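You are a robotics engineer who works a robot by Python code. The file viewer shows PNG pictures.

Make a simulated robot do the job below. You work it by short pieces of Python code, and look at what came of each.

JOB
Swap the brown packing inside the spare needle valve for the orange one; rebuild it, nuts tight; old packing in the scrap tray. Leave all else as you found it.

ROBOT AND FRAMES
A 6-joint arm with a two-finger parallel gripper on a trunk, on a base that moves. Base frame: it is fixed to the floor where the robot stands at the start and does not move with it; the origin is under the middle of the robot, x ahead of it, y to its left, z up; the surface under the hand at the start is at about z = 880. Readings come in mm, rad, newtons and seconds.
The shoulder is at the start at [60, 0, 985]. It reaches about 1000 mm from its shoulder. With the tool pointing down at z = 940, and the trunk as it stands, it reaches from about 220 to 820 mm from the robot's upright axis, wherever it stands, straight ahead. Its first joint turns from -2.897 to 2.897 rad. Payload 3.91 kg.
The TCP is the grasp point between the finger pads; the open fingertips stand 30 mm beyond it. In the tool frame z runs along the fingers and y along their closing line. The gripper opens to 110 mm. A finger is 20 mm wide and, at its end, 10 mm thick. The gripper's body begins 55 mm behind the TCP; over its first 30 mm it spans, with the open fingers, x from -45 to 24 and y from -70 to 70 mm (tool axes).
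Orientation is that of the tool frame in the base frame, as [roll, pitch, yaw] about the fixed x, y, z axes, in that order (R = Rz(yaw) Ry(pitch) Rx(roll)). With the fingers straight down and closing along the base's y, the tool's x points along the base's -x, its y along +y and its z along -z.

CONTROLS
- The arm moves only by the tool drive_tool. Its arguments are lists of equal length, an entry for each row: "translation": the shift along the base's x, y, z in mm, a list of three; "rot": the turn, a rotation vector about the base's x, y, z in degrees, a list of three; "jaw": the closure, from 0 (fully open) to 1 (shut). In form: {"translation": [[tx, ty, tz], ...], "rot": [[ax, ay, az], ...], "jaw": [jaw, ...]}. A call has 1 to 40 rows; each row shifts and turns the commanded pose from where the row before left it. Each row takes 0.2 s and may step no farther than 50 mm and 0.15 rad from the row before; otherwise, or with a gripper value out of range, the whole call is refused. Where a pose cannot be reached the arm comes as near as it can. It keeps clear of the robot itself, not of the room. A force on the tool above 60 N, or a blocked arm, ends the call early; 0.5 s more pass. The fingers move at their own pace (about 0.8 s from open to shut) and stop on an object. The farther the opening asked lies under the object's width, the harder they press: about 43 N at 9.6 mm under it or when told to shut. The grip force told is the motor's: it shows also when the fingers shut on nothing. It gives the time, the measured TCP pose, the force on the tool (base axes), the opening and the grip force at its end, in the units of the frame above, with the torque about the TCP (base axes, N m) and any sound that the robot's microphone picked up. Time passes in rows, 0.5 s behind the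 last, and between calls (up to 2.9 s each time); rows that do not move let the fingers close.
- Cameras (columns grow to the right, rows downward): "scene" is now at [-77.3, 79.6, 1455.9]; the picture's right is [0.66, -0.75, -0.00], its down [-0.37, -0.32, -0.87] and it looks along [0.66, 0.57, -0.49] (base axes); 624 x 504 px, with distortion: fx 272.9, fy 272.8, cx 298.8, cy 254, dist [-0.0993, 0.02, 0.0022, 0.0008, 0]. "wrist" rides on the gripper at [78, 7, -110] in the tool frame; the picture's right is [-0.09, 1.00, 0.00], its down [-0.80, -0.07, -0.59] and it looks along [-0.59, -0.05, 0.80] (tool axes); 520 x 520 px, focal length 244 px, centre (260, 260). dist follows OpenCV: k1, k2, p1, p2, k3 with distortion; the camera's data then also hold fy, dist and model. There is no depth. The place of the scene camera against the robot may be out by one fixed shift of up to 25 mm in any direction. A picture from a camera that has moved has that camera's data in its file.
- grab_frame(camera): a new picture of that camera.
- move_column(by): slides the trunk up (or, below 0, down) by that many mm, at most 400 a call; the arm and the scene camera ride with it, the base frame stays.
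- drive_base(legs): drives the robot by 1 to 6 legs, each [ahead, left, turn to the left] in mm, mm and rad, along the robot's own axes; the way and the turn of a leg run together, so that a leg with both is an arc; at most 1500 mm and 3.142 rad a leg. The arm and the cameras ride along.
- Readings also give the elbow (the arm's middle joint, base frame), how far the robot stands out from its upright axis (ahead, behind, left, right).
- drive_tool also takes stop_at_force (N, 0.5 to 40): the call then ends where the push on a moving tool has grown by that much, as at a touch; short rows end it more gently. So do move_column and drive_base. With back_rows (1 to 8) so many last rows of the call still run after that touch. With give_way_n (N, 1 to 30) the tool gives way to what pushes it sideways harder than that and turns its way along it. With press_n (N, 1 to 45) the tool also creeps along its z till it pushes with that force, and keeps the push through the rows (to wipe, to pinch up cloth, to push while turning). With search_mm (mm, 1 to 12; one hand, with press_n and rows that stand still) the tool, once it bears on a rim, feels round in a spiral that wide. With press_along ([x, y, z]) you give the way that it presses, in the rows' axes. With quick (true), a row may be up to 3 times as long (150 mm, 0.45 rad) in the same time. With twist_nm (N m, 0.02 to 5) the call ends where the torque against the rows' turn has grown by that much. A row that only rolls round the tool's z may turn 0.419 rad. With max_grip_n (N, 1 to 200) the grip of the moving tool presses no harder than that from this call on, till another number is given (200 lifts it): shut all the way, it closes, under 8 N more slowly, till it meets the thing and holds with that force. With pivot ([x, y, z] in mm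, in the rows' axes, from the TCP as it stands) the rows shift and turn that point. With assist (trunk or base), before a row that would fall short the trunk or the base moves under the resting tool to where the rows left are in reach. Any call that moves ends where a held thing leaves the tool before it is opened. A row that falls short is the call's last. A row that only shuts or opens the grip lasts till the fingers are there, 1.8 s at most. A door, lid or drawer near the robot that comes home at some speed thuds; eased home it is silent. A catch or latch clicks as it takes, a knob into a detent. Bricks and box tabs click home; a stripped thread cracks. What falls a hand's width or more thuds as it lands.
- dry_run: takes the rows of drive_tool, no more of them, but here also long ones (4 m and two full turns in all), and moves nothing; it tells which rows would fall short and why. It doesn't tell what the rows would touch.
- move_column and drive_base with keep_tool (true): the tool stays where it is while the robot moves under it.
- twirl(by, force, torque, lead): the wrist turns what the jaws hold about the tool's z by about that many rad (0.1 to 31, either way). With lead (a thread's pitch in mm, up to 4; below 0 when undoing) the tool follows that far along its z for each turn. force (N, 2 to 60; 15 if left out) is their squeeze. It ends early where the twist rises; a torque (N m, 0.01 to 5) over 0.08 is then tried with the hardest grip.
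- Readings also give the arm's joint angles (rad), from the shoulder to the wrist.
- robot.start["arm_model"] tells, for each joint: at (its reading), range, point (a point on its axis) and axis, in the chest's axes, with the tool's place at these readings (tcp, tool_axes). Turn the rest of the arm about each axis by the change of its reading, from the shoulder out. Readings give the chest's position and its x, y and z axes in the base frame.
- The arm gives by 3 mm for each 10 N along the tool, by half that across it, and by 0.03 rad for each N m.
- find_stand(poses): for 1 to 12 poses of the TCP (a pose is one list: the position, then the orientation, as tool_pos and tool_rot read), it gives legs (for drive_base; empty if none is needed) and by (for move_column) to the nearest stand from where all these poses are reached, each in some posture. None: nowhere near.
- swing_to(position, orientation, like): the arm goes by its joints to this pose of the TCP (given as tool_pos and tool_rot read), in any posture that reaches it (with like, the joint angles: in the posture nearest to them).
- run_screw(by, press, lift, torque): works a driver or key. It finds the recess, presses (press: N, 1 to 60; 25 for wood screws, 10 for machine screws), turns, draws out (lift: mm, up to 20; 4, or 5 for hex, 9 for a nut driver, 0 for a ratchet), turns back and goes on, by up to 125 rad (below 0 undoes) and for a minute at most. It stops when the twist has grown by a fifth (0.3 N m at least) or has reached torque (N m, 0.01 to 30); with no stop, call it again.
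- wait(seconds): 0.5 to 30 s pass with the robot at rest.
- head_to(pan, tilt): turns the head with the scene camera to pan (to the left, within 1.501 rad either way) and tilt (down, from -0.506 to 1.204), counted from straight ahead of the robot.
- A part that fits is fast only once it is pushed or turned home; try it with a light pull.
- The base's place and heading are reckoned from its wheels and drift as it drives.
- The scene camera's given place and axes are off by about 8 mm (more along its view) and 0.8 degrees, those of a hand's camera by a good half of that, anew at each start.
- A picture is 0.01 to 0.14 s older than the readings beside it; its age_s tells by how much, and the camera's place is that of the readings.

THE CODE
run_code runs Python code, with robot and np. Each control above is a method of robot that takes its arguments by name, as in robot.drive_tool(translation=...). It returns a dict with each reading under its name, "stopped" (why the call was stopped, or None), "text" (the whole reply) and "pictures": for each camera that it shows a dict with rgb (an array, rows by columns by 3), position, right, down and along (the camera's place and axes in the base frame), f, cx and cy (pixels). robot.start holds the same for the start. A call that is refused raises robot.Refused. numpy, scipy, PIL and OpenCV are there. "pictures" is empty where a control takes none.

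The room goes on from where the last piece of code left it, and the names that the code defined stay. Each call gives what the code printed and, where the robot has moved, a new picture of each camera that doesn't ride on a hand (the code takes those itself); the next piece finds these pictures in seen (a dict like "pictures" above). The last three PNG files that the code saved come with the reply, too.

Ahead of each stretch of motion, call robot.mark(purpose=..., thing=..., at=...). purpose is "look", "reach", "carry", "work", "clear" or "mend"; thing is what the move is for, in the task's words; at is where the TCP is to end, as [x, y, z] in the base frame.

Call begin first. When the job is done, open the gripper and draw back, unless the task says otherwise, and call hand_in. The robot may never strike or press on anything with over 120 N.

Request:
begin()

```text
The code runs in /workdir/runs/start0.
t: 0.0
tool_pos: [453.2, -126.3, 1234.5]
tool_rot: [3.14, 0.0, 3.142]
contact_force: [-0.2, -0.2, -0.2]
torque: [-0.02, 0.04, 0.01]
finger_gap: 110.1
finger_force: 0.0
joint angles: [0.152, 0.218, 0.0, 1.15, 0.0, 1.773, -0.152]
elbow: [102.0, -8.8, 1414.8]
trunk travel left (down, up): [-400.0, 140.0]
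robot x, y, heading: [0.0, 0.5, 0.005]
stands out: [503.0, 280.0, 280.0, 280.0]
chest position: [0.4, 0.9, 984.6]
chest axes: [[1.0, 0.0, -0.0005], [0.0, 1.0, 0.0002], [0.0005, -0.0002, 1.0]]
head pan, tilt: [0.716, 0.506]
at 0 s; pictures: scene
```

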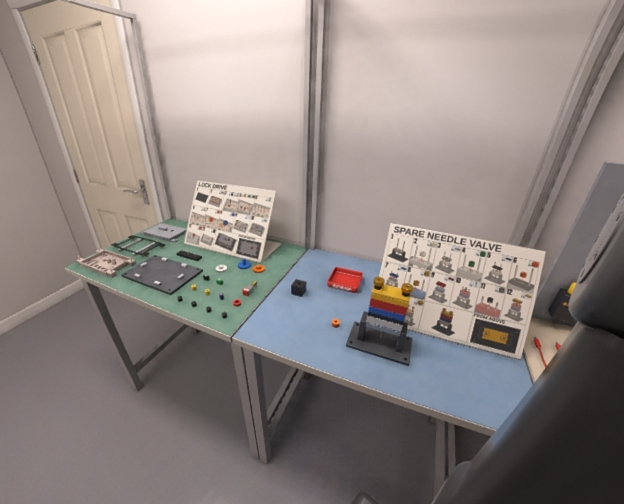

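```python
from PIL import Image
import cv2, json
print(robot.start.keys())
print(robot.start['arm_model'])
s=robot.grab_frame(camera='scene'); w=robot.grab_frame(camera='wrist')
print(s['text']); print(w['text'])
ps=s['pictures']['scene']; pw=w['pictures']['wrist']
print({k:v for k,v in ps.items() if k!='rgb'}); print({k:v for k,v in pw.items() if k!='rgb'})
def crop(p,box,sc,name):
    im=Image.fromarray(p['rgb'] if isinstance(p,dict) else p).crop(box)
    im=im.resize((int(im.width*sc),int(im.height*sc)),Image.BICUBIC); im.save(name)
crop(ps,(270,200,570,400),4,'a.png')
crop(pw,(0,0,520,520),2,'b.png')
```

```text
dict_keys(['stopped', 'text', 't', 'tool_pos', 'tool_rot', 'contact_force', 'torque', 'finger_gap', 'finger_force', 'joint angles', 'elbow', 'trunk travel left (down, up)', 'robot x, y, heading', 'stands out', 'chest position', 'chest axes', 'head pan, tilt', 'pictures', 'arm_model'])
{'at': [0.15167, 0.21764, 0.0, 1.15104, 0.0, 1.77308, -0.15167], 'range': [[-2.86234, 2.86234], [-1.46608, 2.05949], [0.0, 0.0], [0.03491, 2.6529], [-2.86234, 2.86234], [-2.00713, 2.00713], [-3.00197, 3.00197]], 'point': [[59.6, 0.2, -179.8], [59.5, 0.2, 0.2], [87.0, -4.0, 126.1], [102.8, -6.3, 430.8], [224.3, -24.9, 405.0], [451.5, -125.5, 454.3], [451.5, -125.5, 384.3]], 'axis': [[0.0005, -0.0002, -1.0], [0.1511, 0.9885, -0.0001], [0.0, 0.0, 0.0], [0.1511, 0.9885, -0.0001], [0.9683, -0.148, 0.2013], [0.1511, 0.9885, -0.0002], [0.0004, -0.0003, -1.0]], 'slides': [False, False, False, False, False, False, False], 'tcp': [451.6, -125.6, 249.3], 'tool_axes': [[-1.0, 0.0, -0.0004], [0.0, 1.0, -0.0003], [0.0004, -0.0003, -1.0]]}
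taken
taken
{'position': array([ -77.3,   79.6, 1455.9]), 'right': array([ 6.558e-01, -7.549e-01, -5.000e-04]), 'down': array([-0.3669, -0.3181, -0.8742]), 'along': array([ 0.6598,  0.5735, -0.4856]), 'f': 272.9, 'cx': 298.8, 'cy': 254.0, 'fy': 272.8, 'dist': array([-0.0993,  0.02  ,  0.0022,  0.0008,  0.    ]), 'model': 'radial', 'age_s': 0.021}
{'position': array([ 374.2, -119.1, 1344.2]), 'right': array([ 0.0883,  0.9961, -0.0016]), 'down': array([ 0.8017, -0.0702,  0.5936]), 'along': array([ 0.5912, -0.0537, -0.8048]), 'f': 243.7, 'cx': 260.0, 'cy': 260.0, 'age_s': 0.038}
at 0 s; pictures: a.png, b.png
```

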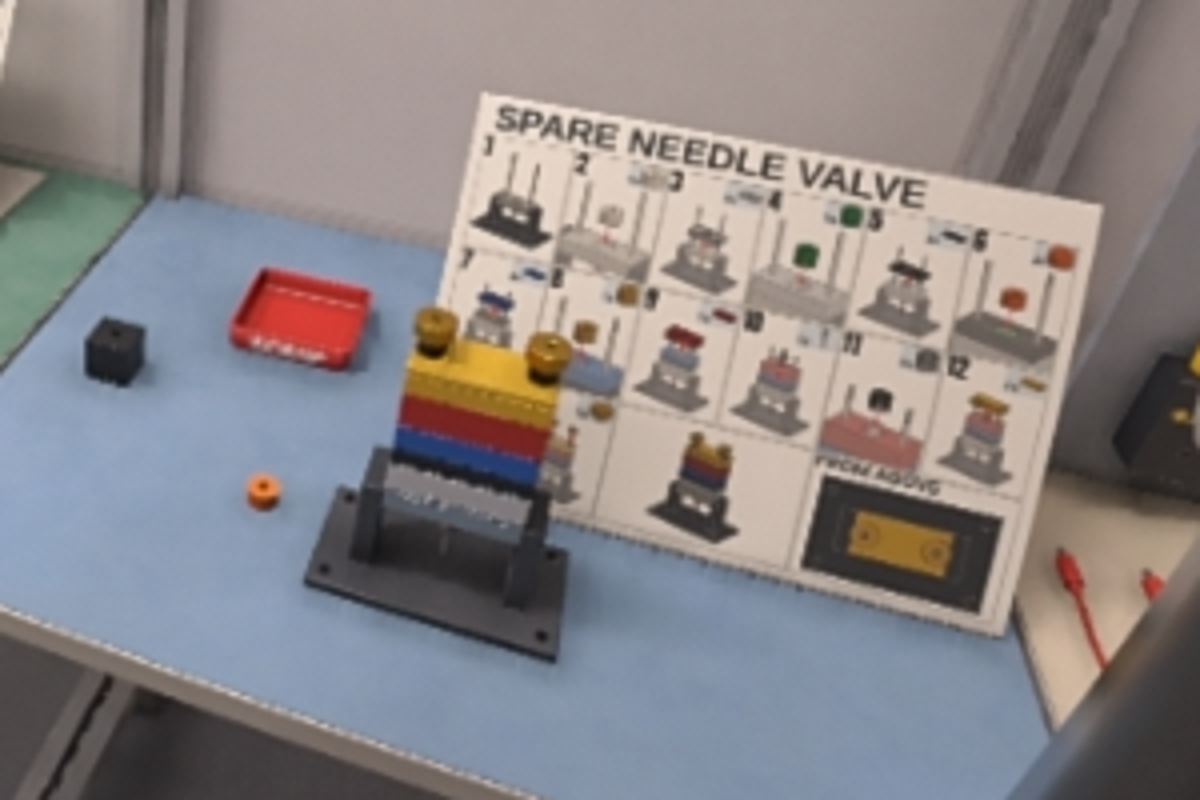

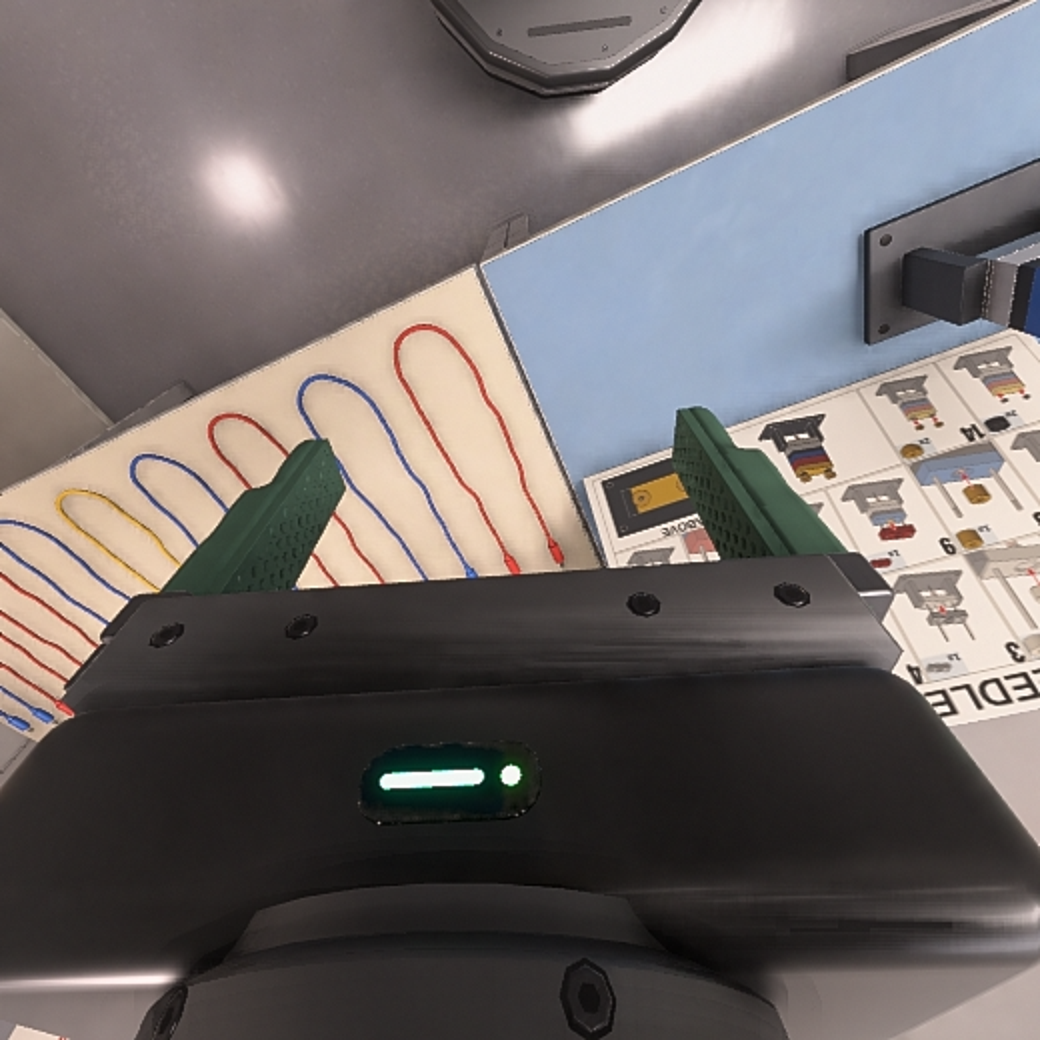

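```python
from scipy.spatial.transform import Rotation as Rot
np.set_printoptions(precision=3,suppress=True)
def Kd(p):
    K=np.array([[p['f'],0,p['cx']],[0,p.get('fy',p['f']),p['cy']],[0,0,1.]])
    return K,np.array(p.get('dist',np.zeros(5)),float)
def Rc(p): return np.array([p['right'],p['down'],p['along']]).T
def ray(p,uv):
    K,d=Kd(p)
    x=cv2.undistortPointsIter(np.array([[uv]],float),K,d,None,None,(3,100,1e-9))[0,0]
    v=Rc(p)@np.array([x[0],x[1],1]); return v/np.linalg.norm(v)
def onz(p,uv,z):
    v=ray(p,uv);o=np.array(p['position']);return o+v*(z-o[2])/v[2]
def proj(p,X):
    X=np.atleast_2d(np.array(X,float)); K,d=Kd(p)
    Xc=(X-np.array(p['position']))@Rc(p)
    return cv2.projectPoints(Xc,np.zeros(3),np.zeros(3),K,d)[0][:,0]
def tri(obs):
    A=np.zeros((3,3));b=np.zeros(3)
    for p,uv in obs:
        v=ray(p,uv);M=np.eye(3)-np.outer(v,v);A+=M;b+=M@np.array(p['position'])
    X=np.linalg.solve(A,b)
    return X,[np.round(proj(p,X)[0]-uv,1) for p,uv in obs]
def avg(cam,n=6):
    ps=[robot.grab_frame(camera=cam)['pictures'][cam] for i in range(n)]
    p=dict(ps[-1]);p['rgb']=np.clip(np.mean([q['rgb'].astype(float) for q in ps],0)+.5,0,255).astype(np.uint8);return p
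S0=avg('scene',10);W0=avg('wrist',10)
def c2(u,v): return (270+(u+.5)/4-.5,200+(v+.5)/4-.5)
for n,uv in dict(baseFL=(305,580),baseFR=(556,657),baseBR=(569,550),orange=(263,497),cube=(115,370),trayFL=(232,345),trayFR=(350,372),cardBR=(1003,636),tabBL=(160,195)).items():
    print(n,onz(S0,c2(*uv),880))
for n,uv in dict(tFL=(232,339),tF=(495,430)).items(): print(n,onz(S0,uv,880))
for n,uv in dict(baseFR=(432.5,116),baseBR=(433,172),tFR=(240,132),tF=(519,1),cardBR=(291,239)).items(): print(n,onz(W0,uv,880))
print(tri([(S0,c2(556,655)),(W0,(433,116))]))
print(tri([(S0,c2(1003,636)),(W0,(291,239))]))
crop(S0,(370,215,560,365),6,'a.png')
im=Image.fromarray(W0['rgb']).crop((280,140,520,380)).rotate(180).resize((1200,1200),Image.BICUBIC);im.save('b.png')
```

```text
baseFL [403.727 327.081 880.   ]
baseFR [452.213 167.249 880.   ]
baseBR [548.396 196.658 880.   ]
orange [452.201 395.251 880.   ]
cube [498.166 581.882 880.   ]
trayFL [594.909 526.68  880.   ]
trayFR [629.327 425.172 880.   ]
cardBR [659.936 -68.334 880.   ]
tabBL [776.706 757.142 880.   ]
tFL [210.778 579.186 880.   ]
tF [403.248 -45.59  880.   ]
baseFR [446.432 158.957 880.   ]
baseBR [539.987 189.721 880.   ]
tFR [ 441.919 -160.086  880.   ]
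tF [320.271 229.54  880.   ]
cardBR [663.377 -76.235 880.   ]
(array([448.692, 163.978, 880.983]), [array([0.7, 1.8]), array([2.5, 1.3])])
(array([671.97 , -73.048, 868.858]), [array([0.6, 0.8]), array([1. , 0.5])])
at 0 s; pictures: a.png, b.png
```

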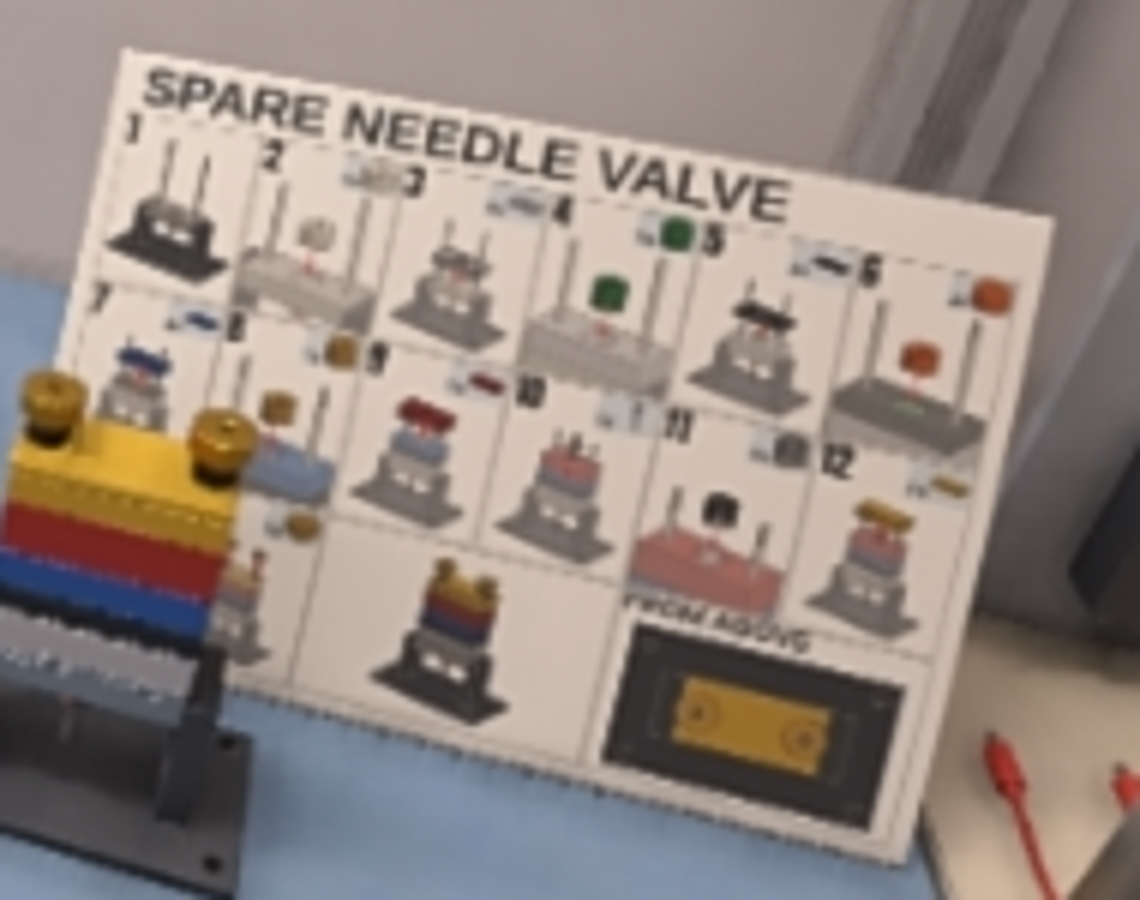

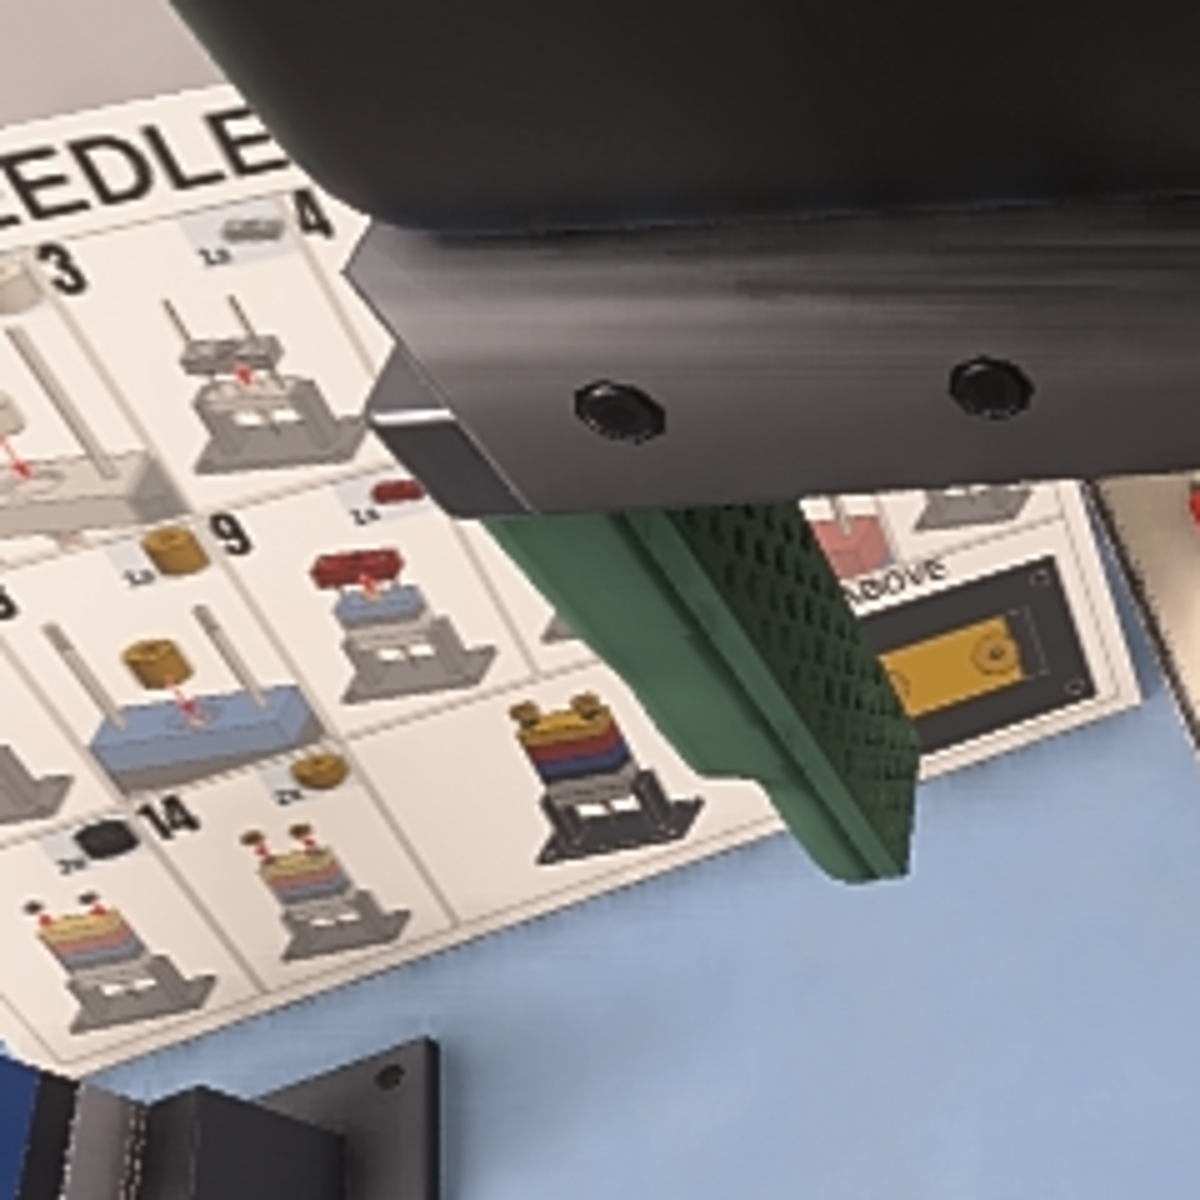

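```python
th=np.radians(17.1); n=np.array([np.cos(th),np.sin(th),0]); t=np.array([-np.sin(th),np.cos(th),0]); ez=np.array([0,0,1.])
C=(onz(S0,c2(305,578),886)+onz(S0,c2(569,550),886))/2; print(C)
def onplane(p,uv,P,N):
    v=ray(p,uv);o=np.array(p['position']);return o+v*((P-o)@N)/(v@N)
for nm,uv in dict(nutL=(437,320),nutR=(549,348),needle=(445,550)).items():
    X=onplane(S0,c2(*uv),C,n);print(nm,X,(X-C)@t)
for nm,uv in dict(yT=(408,362),yB=(402,397),rB=(398,426),bB=(394,447),kB=(391,460),yTR=(552,395),gB=(385,505)).items():
    X=onplane(S0,c2(*uv),C-20*n,n);print(nm,X,(X-C)@t)
BR=onz(S0,c2(1003,636),880); 
TR=onplane(S0,c2(1103,207),BR,t); print('card',BR,TR,(BR-C)@n,(TR-C)@n)
TL=onplane(S0,c2(482,93),TR,n); print(TL,(TL-C)@t,(TR-C)@t)
for nm,uv in dict(orange=(263,497),cube=(115,370),trayFL=(232,345),trayFR=(350,372),trayBR=(372,310),tabBL=(160,195)).items():
    X=onz(S0,c2(*uv),880);print(nm,(X-C)@n,(X-C)@t)
for nm,uv in dict(tFL=(232,339),tF=(495,430)).items():
    X=onz(S0,uv,880);print(nm,(X-C)@n,(X-C)@t)
X=onz(W0,(240,132),880);print((X-C)@n,(X-C)@t)
crop(S0,(335,265,435,375),10,'a.png')
crop(S0,(280,255,370,335),12,'b.png')
```

```text
[471.051 260.456 886.   ]
nutL [ 461.874  290.286 1081.782] 31.20947168681402
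nutR [ 481.454  226.64  1079.846] -35.37986816334992
needle [471.426 259.238 900.227] -1.2742016652892882
yT [ 439.495  295.014 1060.554] 42.3087876137373
yB [ 439.457  295.138 1033.718] 42.4390582681627
rB [ 439.606  294.653 1010.816] 41.9318005774847
bB [439.522 294.925 993.501] 42.2164038573303
kB [439.376 295.401 982.437] 42.71454202674114
yTR [ 464.372  214.15  1061.413] -42.29456036857987
gB [439.685 294.395 943.676] 41.66117373686069
card [659.936 -68.334 880.   ] [ 794.854  -26.828 1138.305] 83.85701418469105 225.0152956428808
[ 673.505  367.623 1143.592] 42.90043406800403 -369.7952691937685
orange 21.61773757583791 134.3788561206207
cube 120.42865546886553 299.24330671768513
trayFL 196.6633482527223 218.03617418647764
trayFR 199.71206440766895 110.89491605460807
trayBR 303.5123937911935 114.32215657680057
tabBL 438.1882995921954 384.8546254044455
tFL -155.04764737787102 381.1705700750166
tF -154.79541163955633 -272.58005736757434
-151.50056423913816 -393.38548505156086
at 0 s; pictures: a.png, b.png
```

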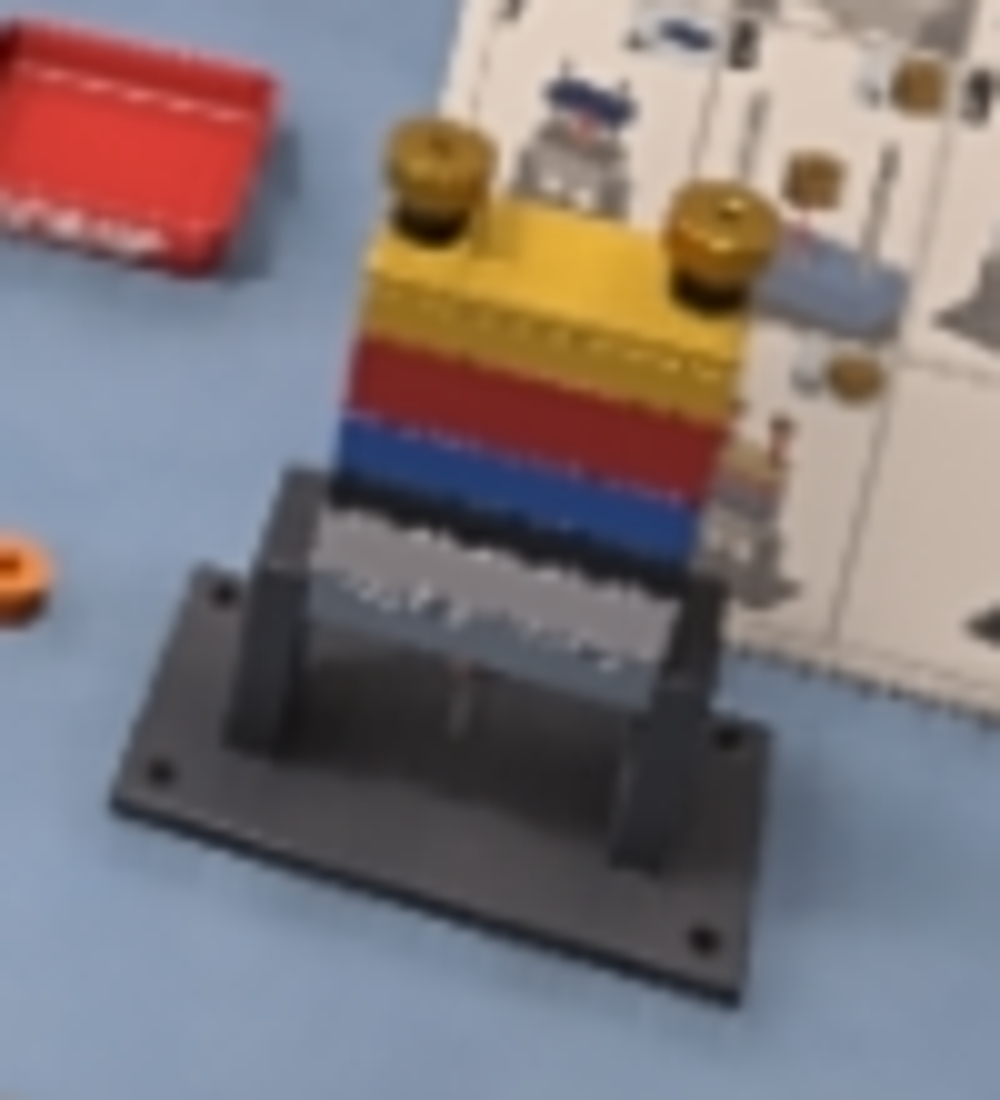

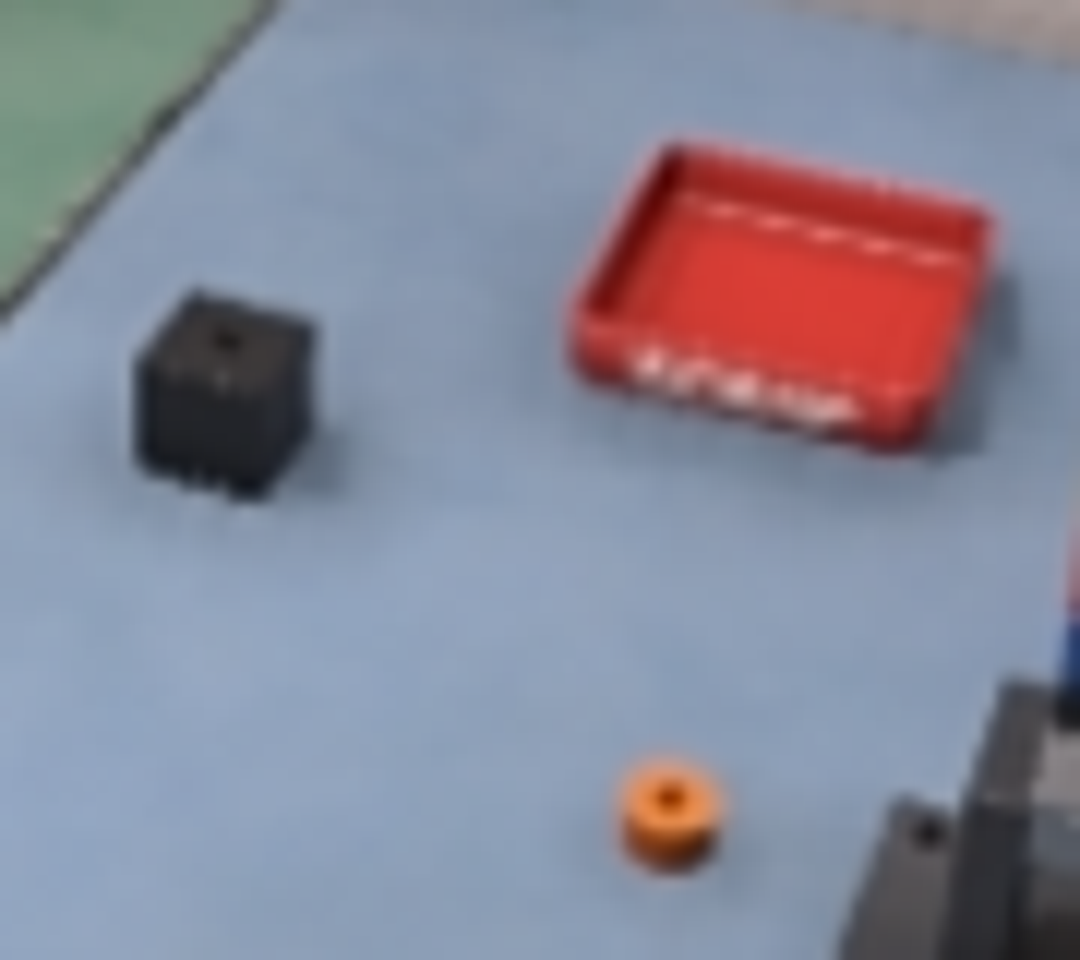

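```python
R0=np.diag([-1.,1,-1])
def Rt(yaw): return Rot.from_euler('z',yaw,degrees=True).as_matrix()@R0
last={'r':robot.start}; LOG=[]
def rec(r,show=True):
    last['r']=r; LOG.append(r)
    if show:
        R=Rot.from_euler('xyz',r['tool_rot']).as_matrix(); e=Rot.from_matrix(R@R0).as_euler('xyz',degrees=True)
        print('t',r['t'],'pos',r['tool_pos'],'rxy/yaw',np.round(e,2),'F',r['contact_force'],'T',r['torque'],'gap',r['finger_gap'],'gf',r['finger_force'],'stop',r['stopped'])
    return r
def pos(): return np.array(last['r']['tool_pos'],float)
def rot(): return Rot.from_euler('xyz',last['r']['tool_rot']).as_matrix()
def jaw_of(gap): return float(np.clip(1-gap/110.,0,1))
state={'jaw':0.0}
def path_rows(pts,vmax=45,acc=18,blend=30,nmin=1,v_end=None):
    # smooth path through the corner points; returns row positions and their share of the way
    pts=[np.array(p,float) for p in pts]
    P=[pts[0]]
    for i in range(1,len(pts)-1):
        a,b,c=pts[i-1],pts[i],pts[i+1]
        bl=blend[i-1] if isinstance(blend,(list,tuple)) else blend
        la,lc=np.linalg.norm(b-a),np.linalg.norm(c-b)
        if la<1e-6 or lc<1e-6: continue
        d1=min(bl,la*(0.95 if i==1 else .5));d2=min(bl,lc*(0.95 if i==len(pts)-2 else .5))
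        p0=b+(a-b)*d1/la;p2=b+(c-b)*d2/lc
        for s in np.linspace(0,1,15): P.append((1-s)**2*p0+2*s*(1-s)*b+s*s*p2)
    P.append(pts[-1]);P=np.array(P)
    L=np.r_[0,np.cumsum(np.linalg.norm(np.diff(P,axis=0),axis=1))];T=L[-1]
    N=max(nmin,1)
    while True:
        k=np.arange(N);w=np.minimum(np.minimum((k+.6)*acc,(N-k-.4)*acc),vmax)
        if w.sum()>=T: break
        N+=1
    s=np.cumsum(w)/w.sum()
    Q=np.array([np.interp(s*T,L,P[:,j]) for j in range(3)]).T if T>1e-9 else np.repeat(P[:1],N,0)
    return Q,s
def plan(pts,yaw=None,gap=None,R=None,rspan=(0,1),jspan=(0,1),hold=0,**kw):
    p0=pos(); Rg=R if R is not None else (Rt(yaw) if yaw is not None else None)
    rv=Rot.from_matrix(Rg@rot().T).as_rotvec() if Rg is not None else np.zeros(3)
    nmin=kw.pop('nmin',1)
    while True:
        Q,s=path_rows([p0]+list(pts),nmin=nmin,**kw)
        u=np.clip((s-rspan[0])/(rspan[1]-rspan[0]),0,1); du=np.diff(np.r_[0,u])
        if np.linalg.norm(rv)*du.max()<=0.147: break
        nmin=len(Q)+1
    j0=state['jaw'];j1=j0 if gap is None else jaw_of(gap)
    uj=np.clip((s-jspan[0])/(jspan[1]-jspan[0]),0,1)
    tr=np.diff(np.vstack([p0,Q]),axis=0).tolist();ro=(np.degrees(rv)[None]*du[:,None]).tolist();jw=(j0+(j1-j0)*uj).tolist()
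    for i in range(hold): tr.append([0,0,0]);ro.append([0,0,0]);jw.append(j1)
    return dict(translation=tr,rot=ro,jaw=[float(np.clip(j,0,1)) for j in jw])
def go(pts,yaw=None,gap=None,opt={},**kw):
    a=plan(pts,yaw,gap,**kw); r=robot.drive_tool(**a,**opt); state['jaw']=a['jaw'][-1]; return rec(r)
VIEWS={}
def look(name,nn=4):
    p=avg('wrist',nn);p['tp']=pos();p['tR']=rot();VIEWS[name]=p;return p
W0['tp']=pos();W0['tR']=rot();VIEWS['w0']=W0
def show(p,box=(0,0,520,520),sc=2,name='a.png',flip=False):
    im=Image.fromarray(p['rgb']).crop(box); im=im.resize((int(im.width*sc),int(im.height*sc)),Image.BICUBIC)
    if flip: im=im.rotate(180)
    im.save(name)
tgt=[450,250,1165]
robot.mark(purpose='reach',thing='nut of the spare needle valve',at=tgt)
r=go([tgt],yaw=0,gap=60)
print(r['text'])
p=look('v1');show(p)
```

```text
t 4.0 pos [448.7, 251.6, 1164.0] rxy/yaw [ 0.15  0.11 -0.09] F [-0.5, -0.3, 0.1] T [-0.01, 0.03, 0.0] gap 59.9 gf 0.0 stop None
t: 4.0
tool_pos: [448.7, 251.6, 1164.0]
tool_rot: [3.139, -0.002, 3.14]
contact_force: [-0.5, -0.3, 0.1]
torque: [-0.01, 0.03, 0.0]
finger_gap: 59.9
finger_force: 0.0
joint angles: [-0.714, 0.339, 0.0, 1.196, 0.002, 1.607, 0.716]
elbow: [131.3, 63.1, 1407.0]
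joints allow a turn about the tool's z of: [2.269, -3.665]
trunk travel left (down, up): [-400.0, 140.0]
robot x, y, heading: [0.0, 0.5, 0.005]
stands out: [499.0, 280.0, 348.0, 280.0]
chest position: [-0.6, 1.6, 985.0]
chest axes: [[1.0, 0.0, -0.0005], [0.0, 1.0, -0.0008], [0.0005, 0.0008, 1.0]]
head pan, tilt: [0.716, 0.506]
at 4 s; pictures: scene, a.png
```

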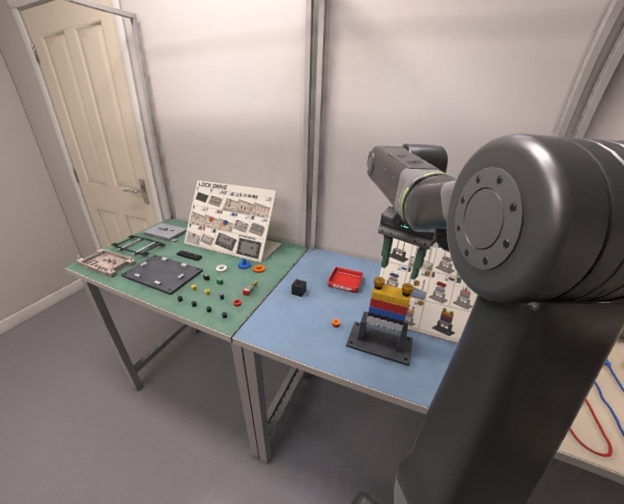

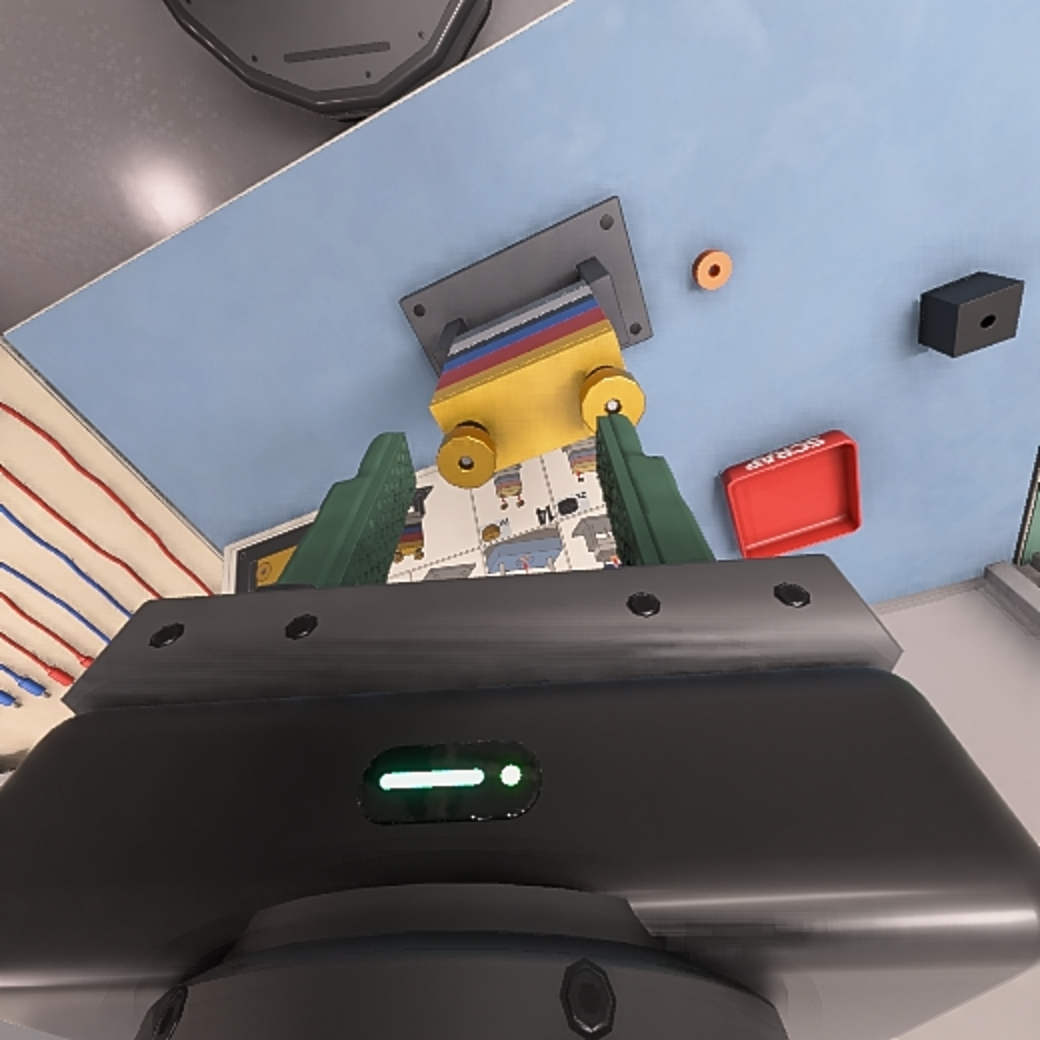

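```python
from PIL import ImageDraw
def zoom(p,box,sc,name='a.png',pts=None,lines=None,step=10,gain=1.0,gamma=1.0):
    a=p['rgb'].astype(float)
    a=np.clip(255*(a*gain/255)**gamma,0,255).astype(np.uint8)
    im=Image.fromarray(a).crop(box); im=im.resize((im.width*sc,im.height*sc),Image.BICUBIC); d=ImageDraw.Draw(im)
    f=lambda uv:((uv[0]-box[0]+.5)*sc,(uv[1]-box[1]+.5)*sc)
    for u in range((box[0]//step+1)*step,box[2],step):
        x=f((u,0))[0];d.line([x,0,x,8],fill=(0,255,0));d.text((x+2,8),str(u),fill=(0,255,0))
    for v in range((box[1]//step+1)*step,box[3],step):
        y=f((0,v))[1];d.line([0,y,8,y],fill=(0,255,0));d.text((10,y-5),str(v),fill=(0,255,0))
    if pts is not None:
        for uv in pts:
            x,y=f(uv);d.ellipse([x-1.5,y-1.5,x+1.5,y+1.5],fill=(255,0,255))
    if lines is not None:
        for L in lines: d.line([f(uv) for uv in L],fill=(0,255,255),width=1)
    im.save(name)
def Z(box,sc): return lambda x,y:(box[0]+x/sc-.5,box[1]+y/sc-.5)
V1=look('v1',10)
zoom(V1,(180,85,380,265),6,'a.png')
zoom(W0,(420,90,520,190),8,'b.png')
```

```text
at 4 s; pictures: a.png, b.png
```

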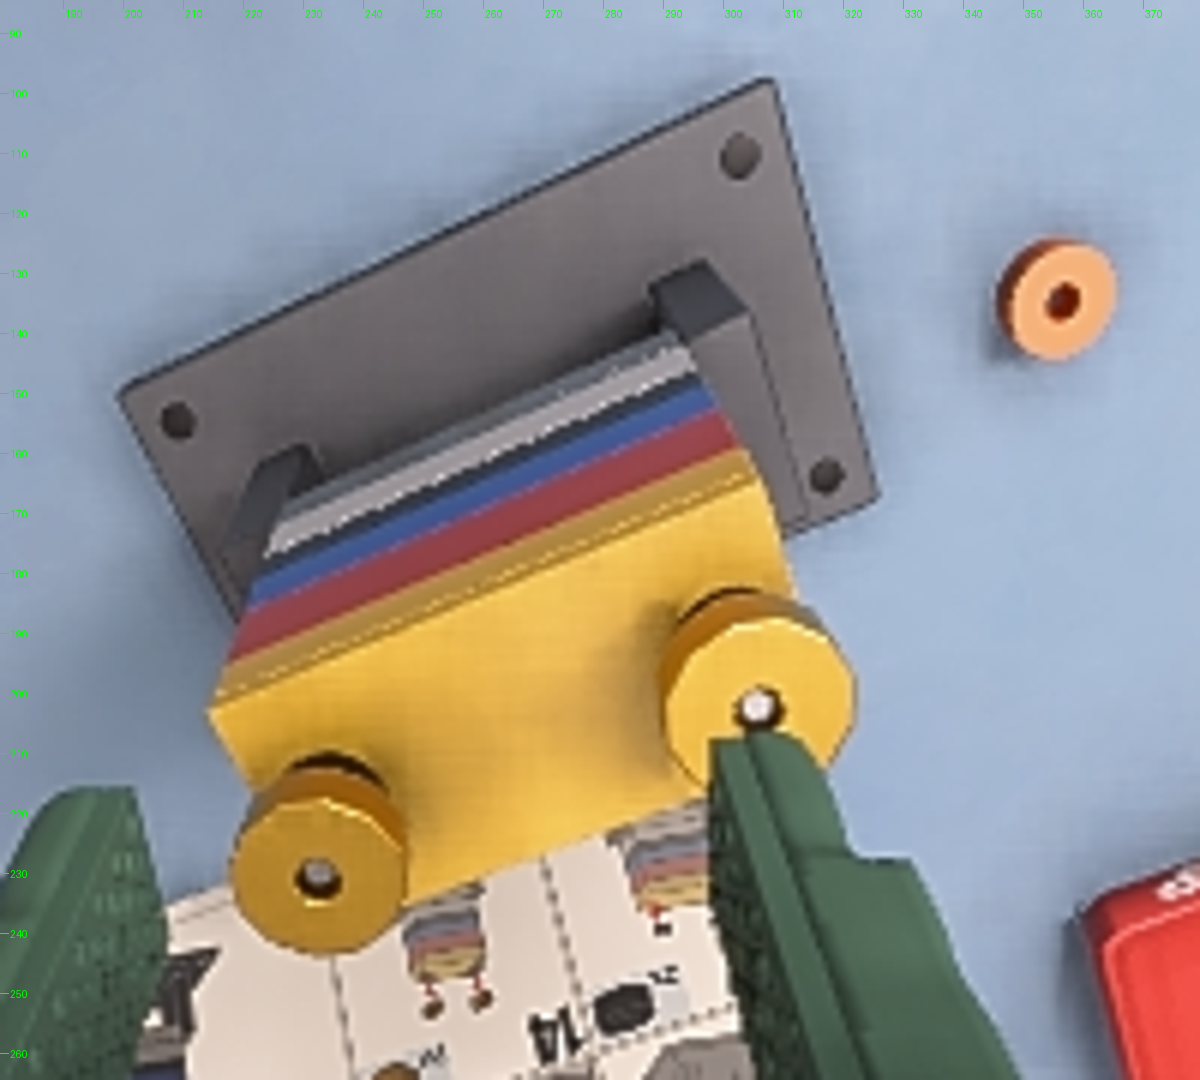

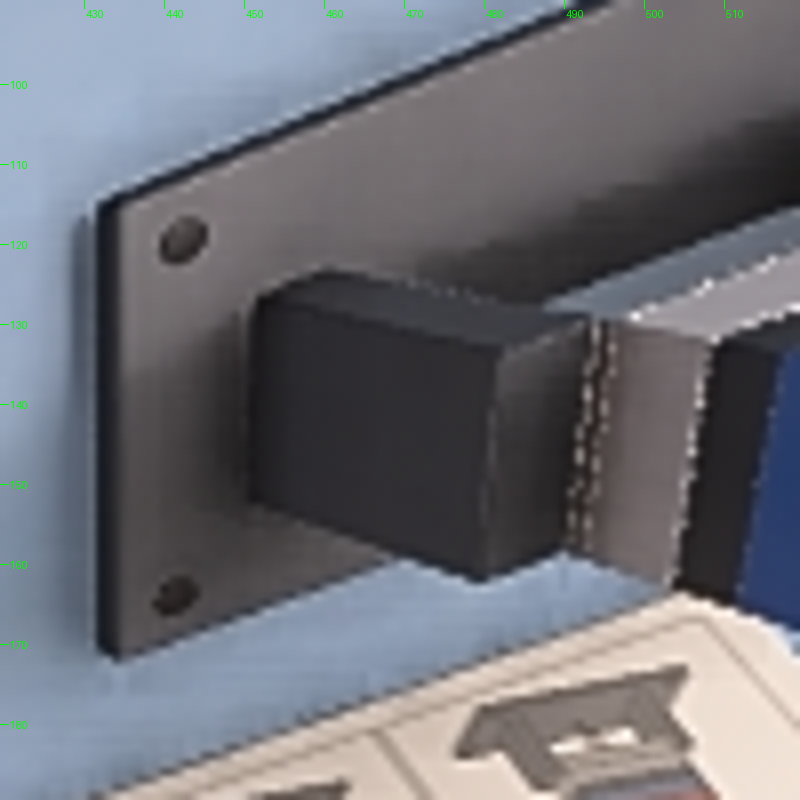

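```python
z1=Z((180,85),6);z0=Z((420,90),8);zs=Z((335,265),10);zs2=Z((280,255),12)
OBS={'sFR':{'v1':z1(177,421),'w0':z0(183,238),'s0':zs(703,940)},
'sFL':{'v1':z1(740,157),'s0':zs(160,772)},
'sBL':{'v1':z1(826,476),'s0':zs(223,594)},
'sBR':{'w0':z0(175,596),'s0':zs(727,737)},
'nutL':{'v1':z1(760,708),'s0':zs(440,148)},
'nutR':{'v1':z1(319,877),'s0':zs(725,210)},
'orange':{'v1':z1(1063,301),'s0':zs2(671,796)},
'yFL':{'v1':z1(760,484),'s0':zs(370,268)},
'yFR':{'v1':z1(209,712),'s0':zs(742,358)},
'cube':{'v1':(494,160),'s0':zs2(228,341)},
}
VIEWS['s0']=S0
for k,o in OBS.items(): print(k,*tri([(VIEWS[v],np.array(uv)) for v,uv in o.items()]))
def toolpts(p,P): return p['tp']+np.array(P,float)@p['tR'].T
for p in (W0,V1): print(p['tR'].T@(p['position']-p['tp']), p['tR'].T@Rc(p))
P=[[x,y,z] for x in(-10,10) for y in(-40,-30,30,40) for z in (30,)]+[[10,y,z] for y in(-30,30) for z in (20,10,0,-10)]
zoom(V1,(150,190,370,310),5,'a.png',pts=proj(V1,toolpts(V1,P)))
P=[[x,y,z] for x in(-10,10) for y in(-65,-55,55,65) for z in (30,)]+[[10,y,z] for y in(-55,55) for z in (20,10,0,-10)]
zoom(W0,(90,180,430,310),4,'b.png',pts=proj(W0,toolpts(W0,P)))
```

```text
sFR [452.24  176.052 887.788] [array([0.9, 0.4]), array([2.5, 0.3]), array([1.2, 1.6])]
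sFL [406.007 314.046 897.82 ] [array([ 1.1, -0.5]), array([0.5, 0.2])]
sBL [476.12  336.292 898.158] [array([ 1. , -0.4]), array([0.5, 0.2])]
sBR [527.561 201.647 883.917] [array([1.9, 1.1]), array([0.5, 1.3])]
nutL [ 452.352  288.177 1088.717] [array([-0.6,  0.3]), array([-0.2, -0. ])]
nutR [ 472.862  224.923 1088.513] [array([-0.2,  0.2]), array([-0.1,  0. ])]
orange [440.547 387.425 904.12 ] [array([ 1.2, -0.4]), array([0.5, 0.3])]
yFL [ 429.811  291.382 1064.459] [array([-0.6,  0.3]), array([-0.2, -0.1])]
yFR [ 456.169  208.574 1063.635] [array([ 0.1, -0.1]), array([ 0.1, -0. ])]
cube [483.76  567.477 931.766] [array([1.5, 0.1]), array([0.3, 0.4])]
[  78.997    7.407 -109.688] [[-0.089 -0.802 -0.591]
 [ 0.996 -0.07  -0.055]
 [ 0.003 -0.594  0.805]]
[  79.533    6.563 -111.525] [[-0.088 -0.801 -0.592]
 [ 0.996 -0.07  -0.052]
 [ 0.    -0.594  0.804]]
at 4 s; pictures: a.png, b.png
```

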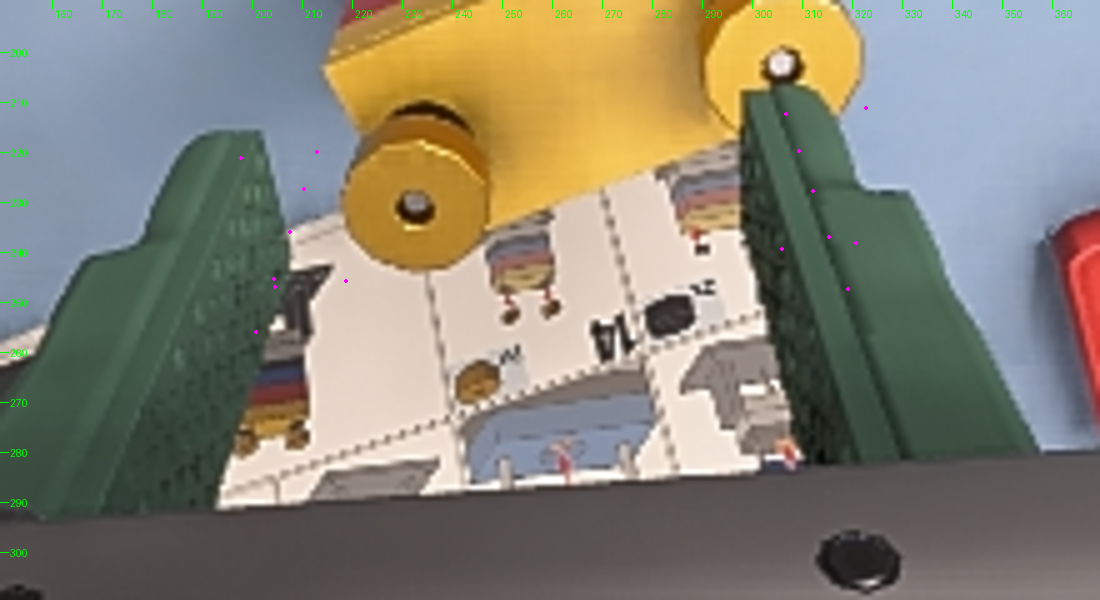

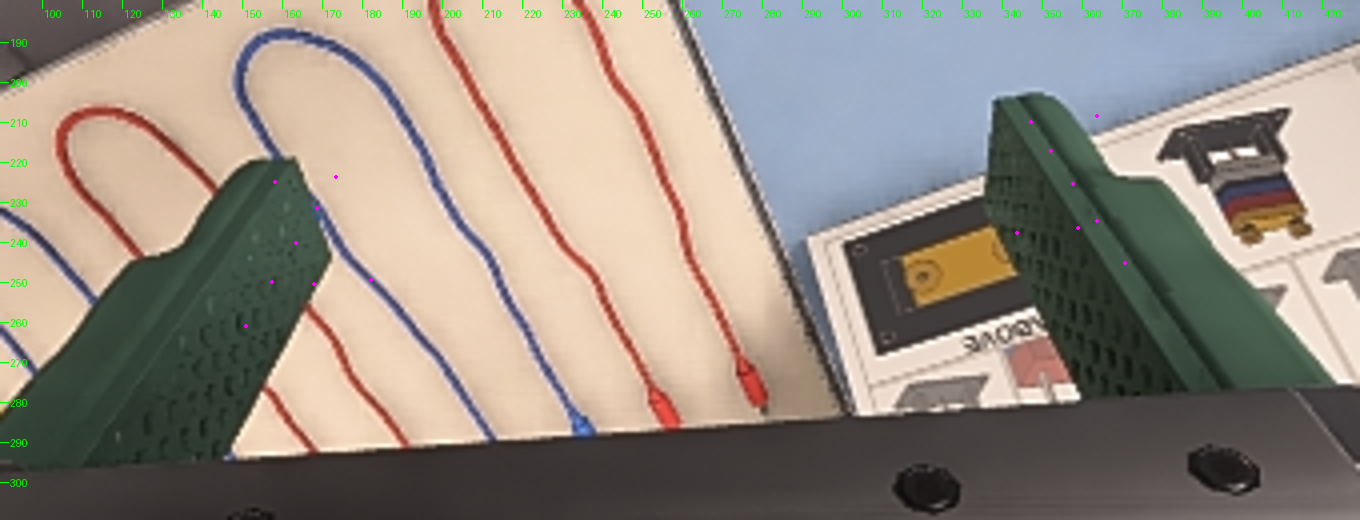

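```python
zoom(V1,(180,205,220,250),16,'a.png',step=5,gamma=.7)
zoom(V1,(285,198,325,243),16,'b.png',step=5,gamma=.7)
a=Image.open('a.png');b=Image.open('b.png');c=Image.new('RGB',(1280,720));c.paste(a,(0,0));c.paste(b,(640,0));c.save('a.png')
zoom(W0,(145,208,185,253),16,'c.png',step=5,gamma=.7)
zoom(W0,(322,193,362,238),16,'b.png',step=5,gamma=.7)
a=Image.open('c.png');b=Image.open('b.png');c=Image.new('RGB',(1280,720));c.paste(a,(0,0));c.paste(b,(640,0));c.save('b.png')
import os;os.remove('c.png')
for i in range(3):
    r=robot.grab_frame(camera='wrist');print(r['pictures']['wrist']['position'],r.keys())
```

```text
[ 369.4  258.  1275.7] dict_keys(['stopped', 'text', 'taken', 'pictures'])
[ 369.4  258.  1275.7] dict_keys(['stopped', 'text', 'taken', 'pictures'])
[ 369.4  258.  1275.7] dict_keys(['stopped', 'text', 'taken', 'pictures'])
at 4 s; pictures: a.png, b.png
```

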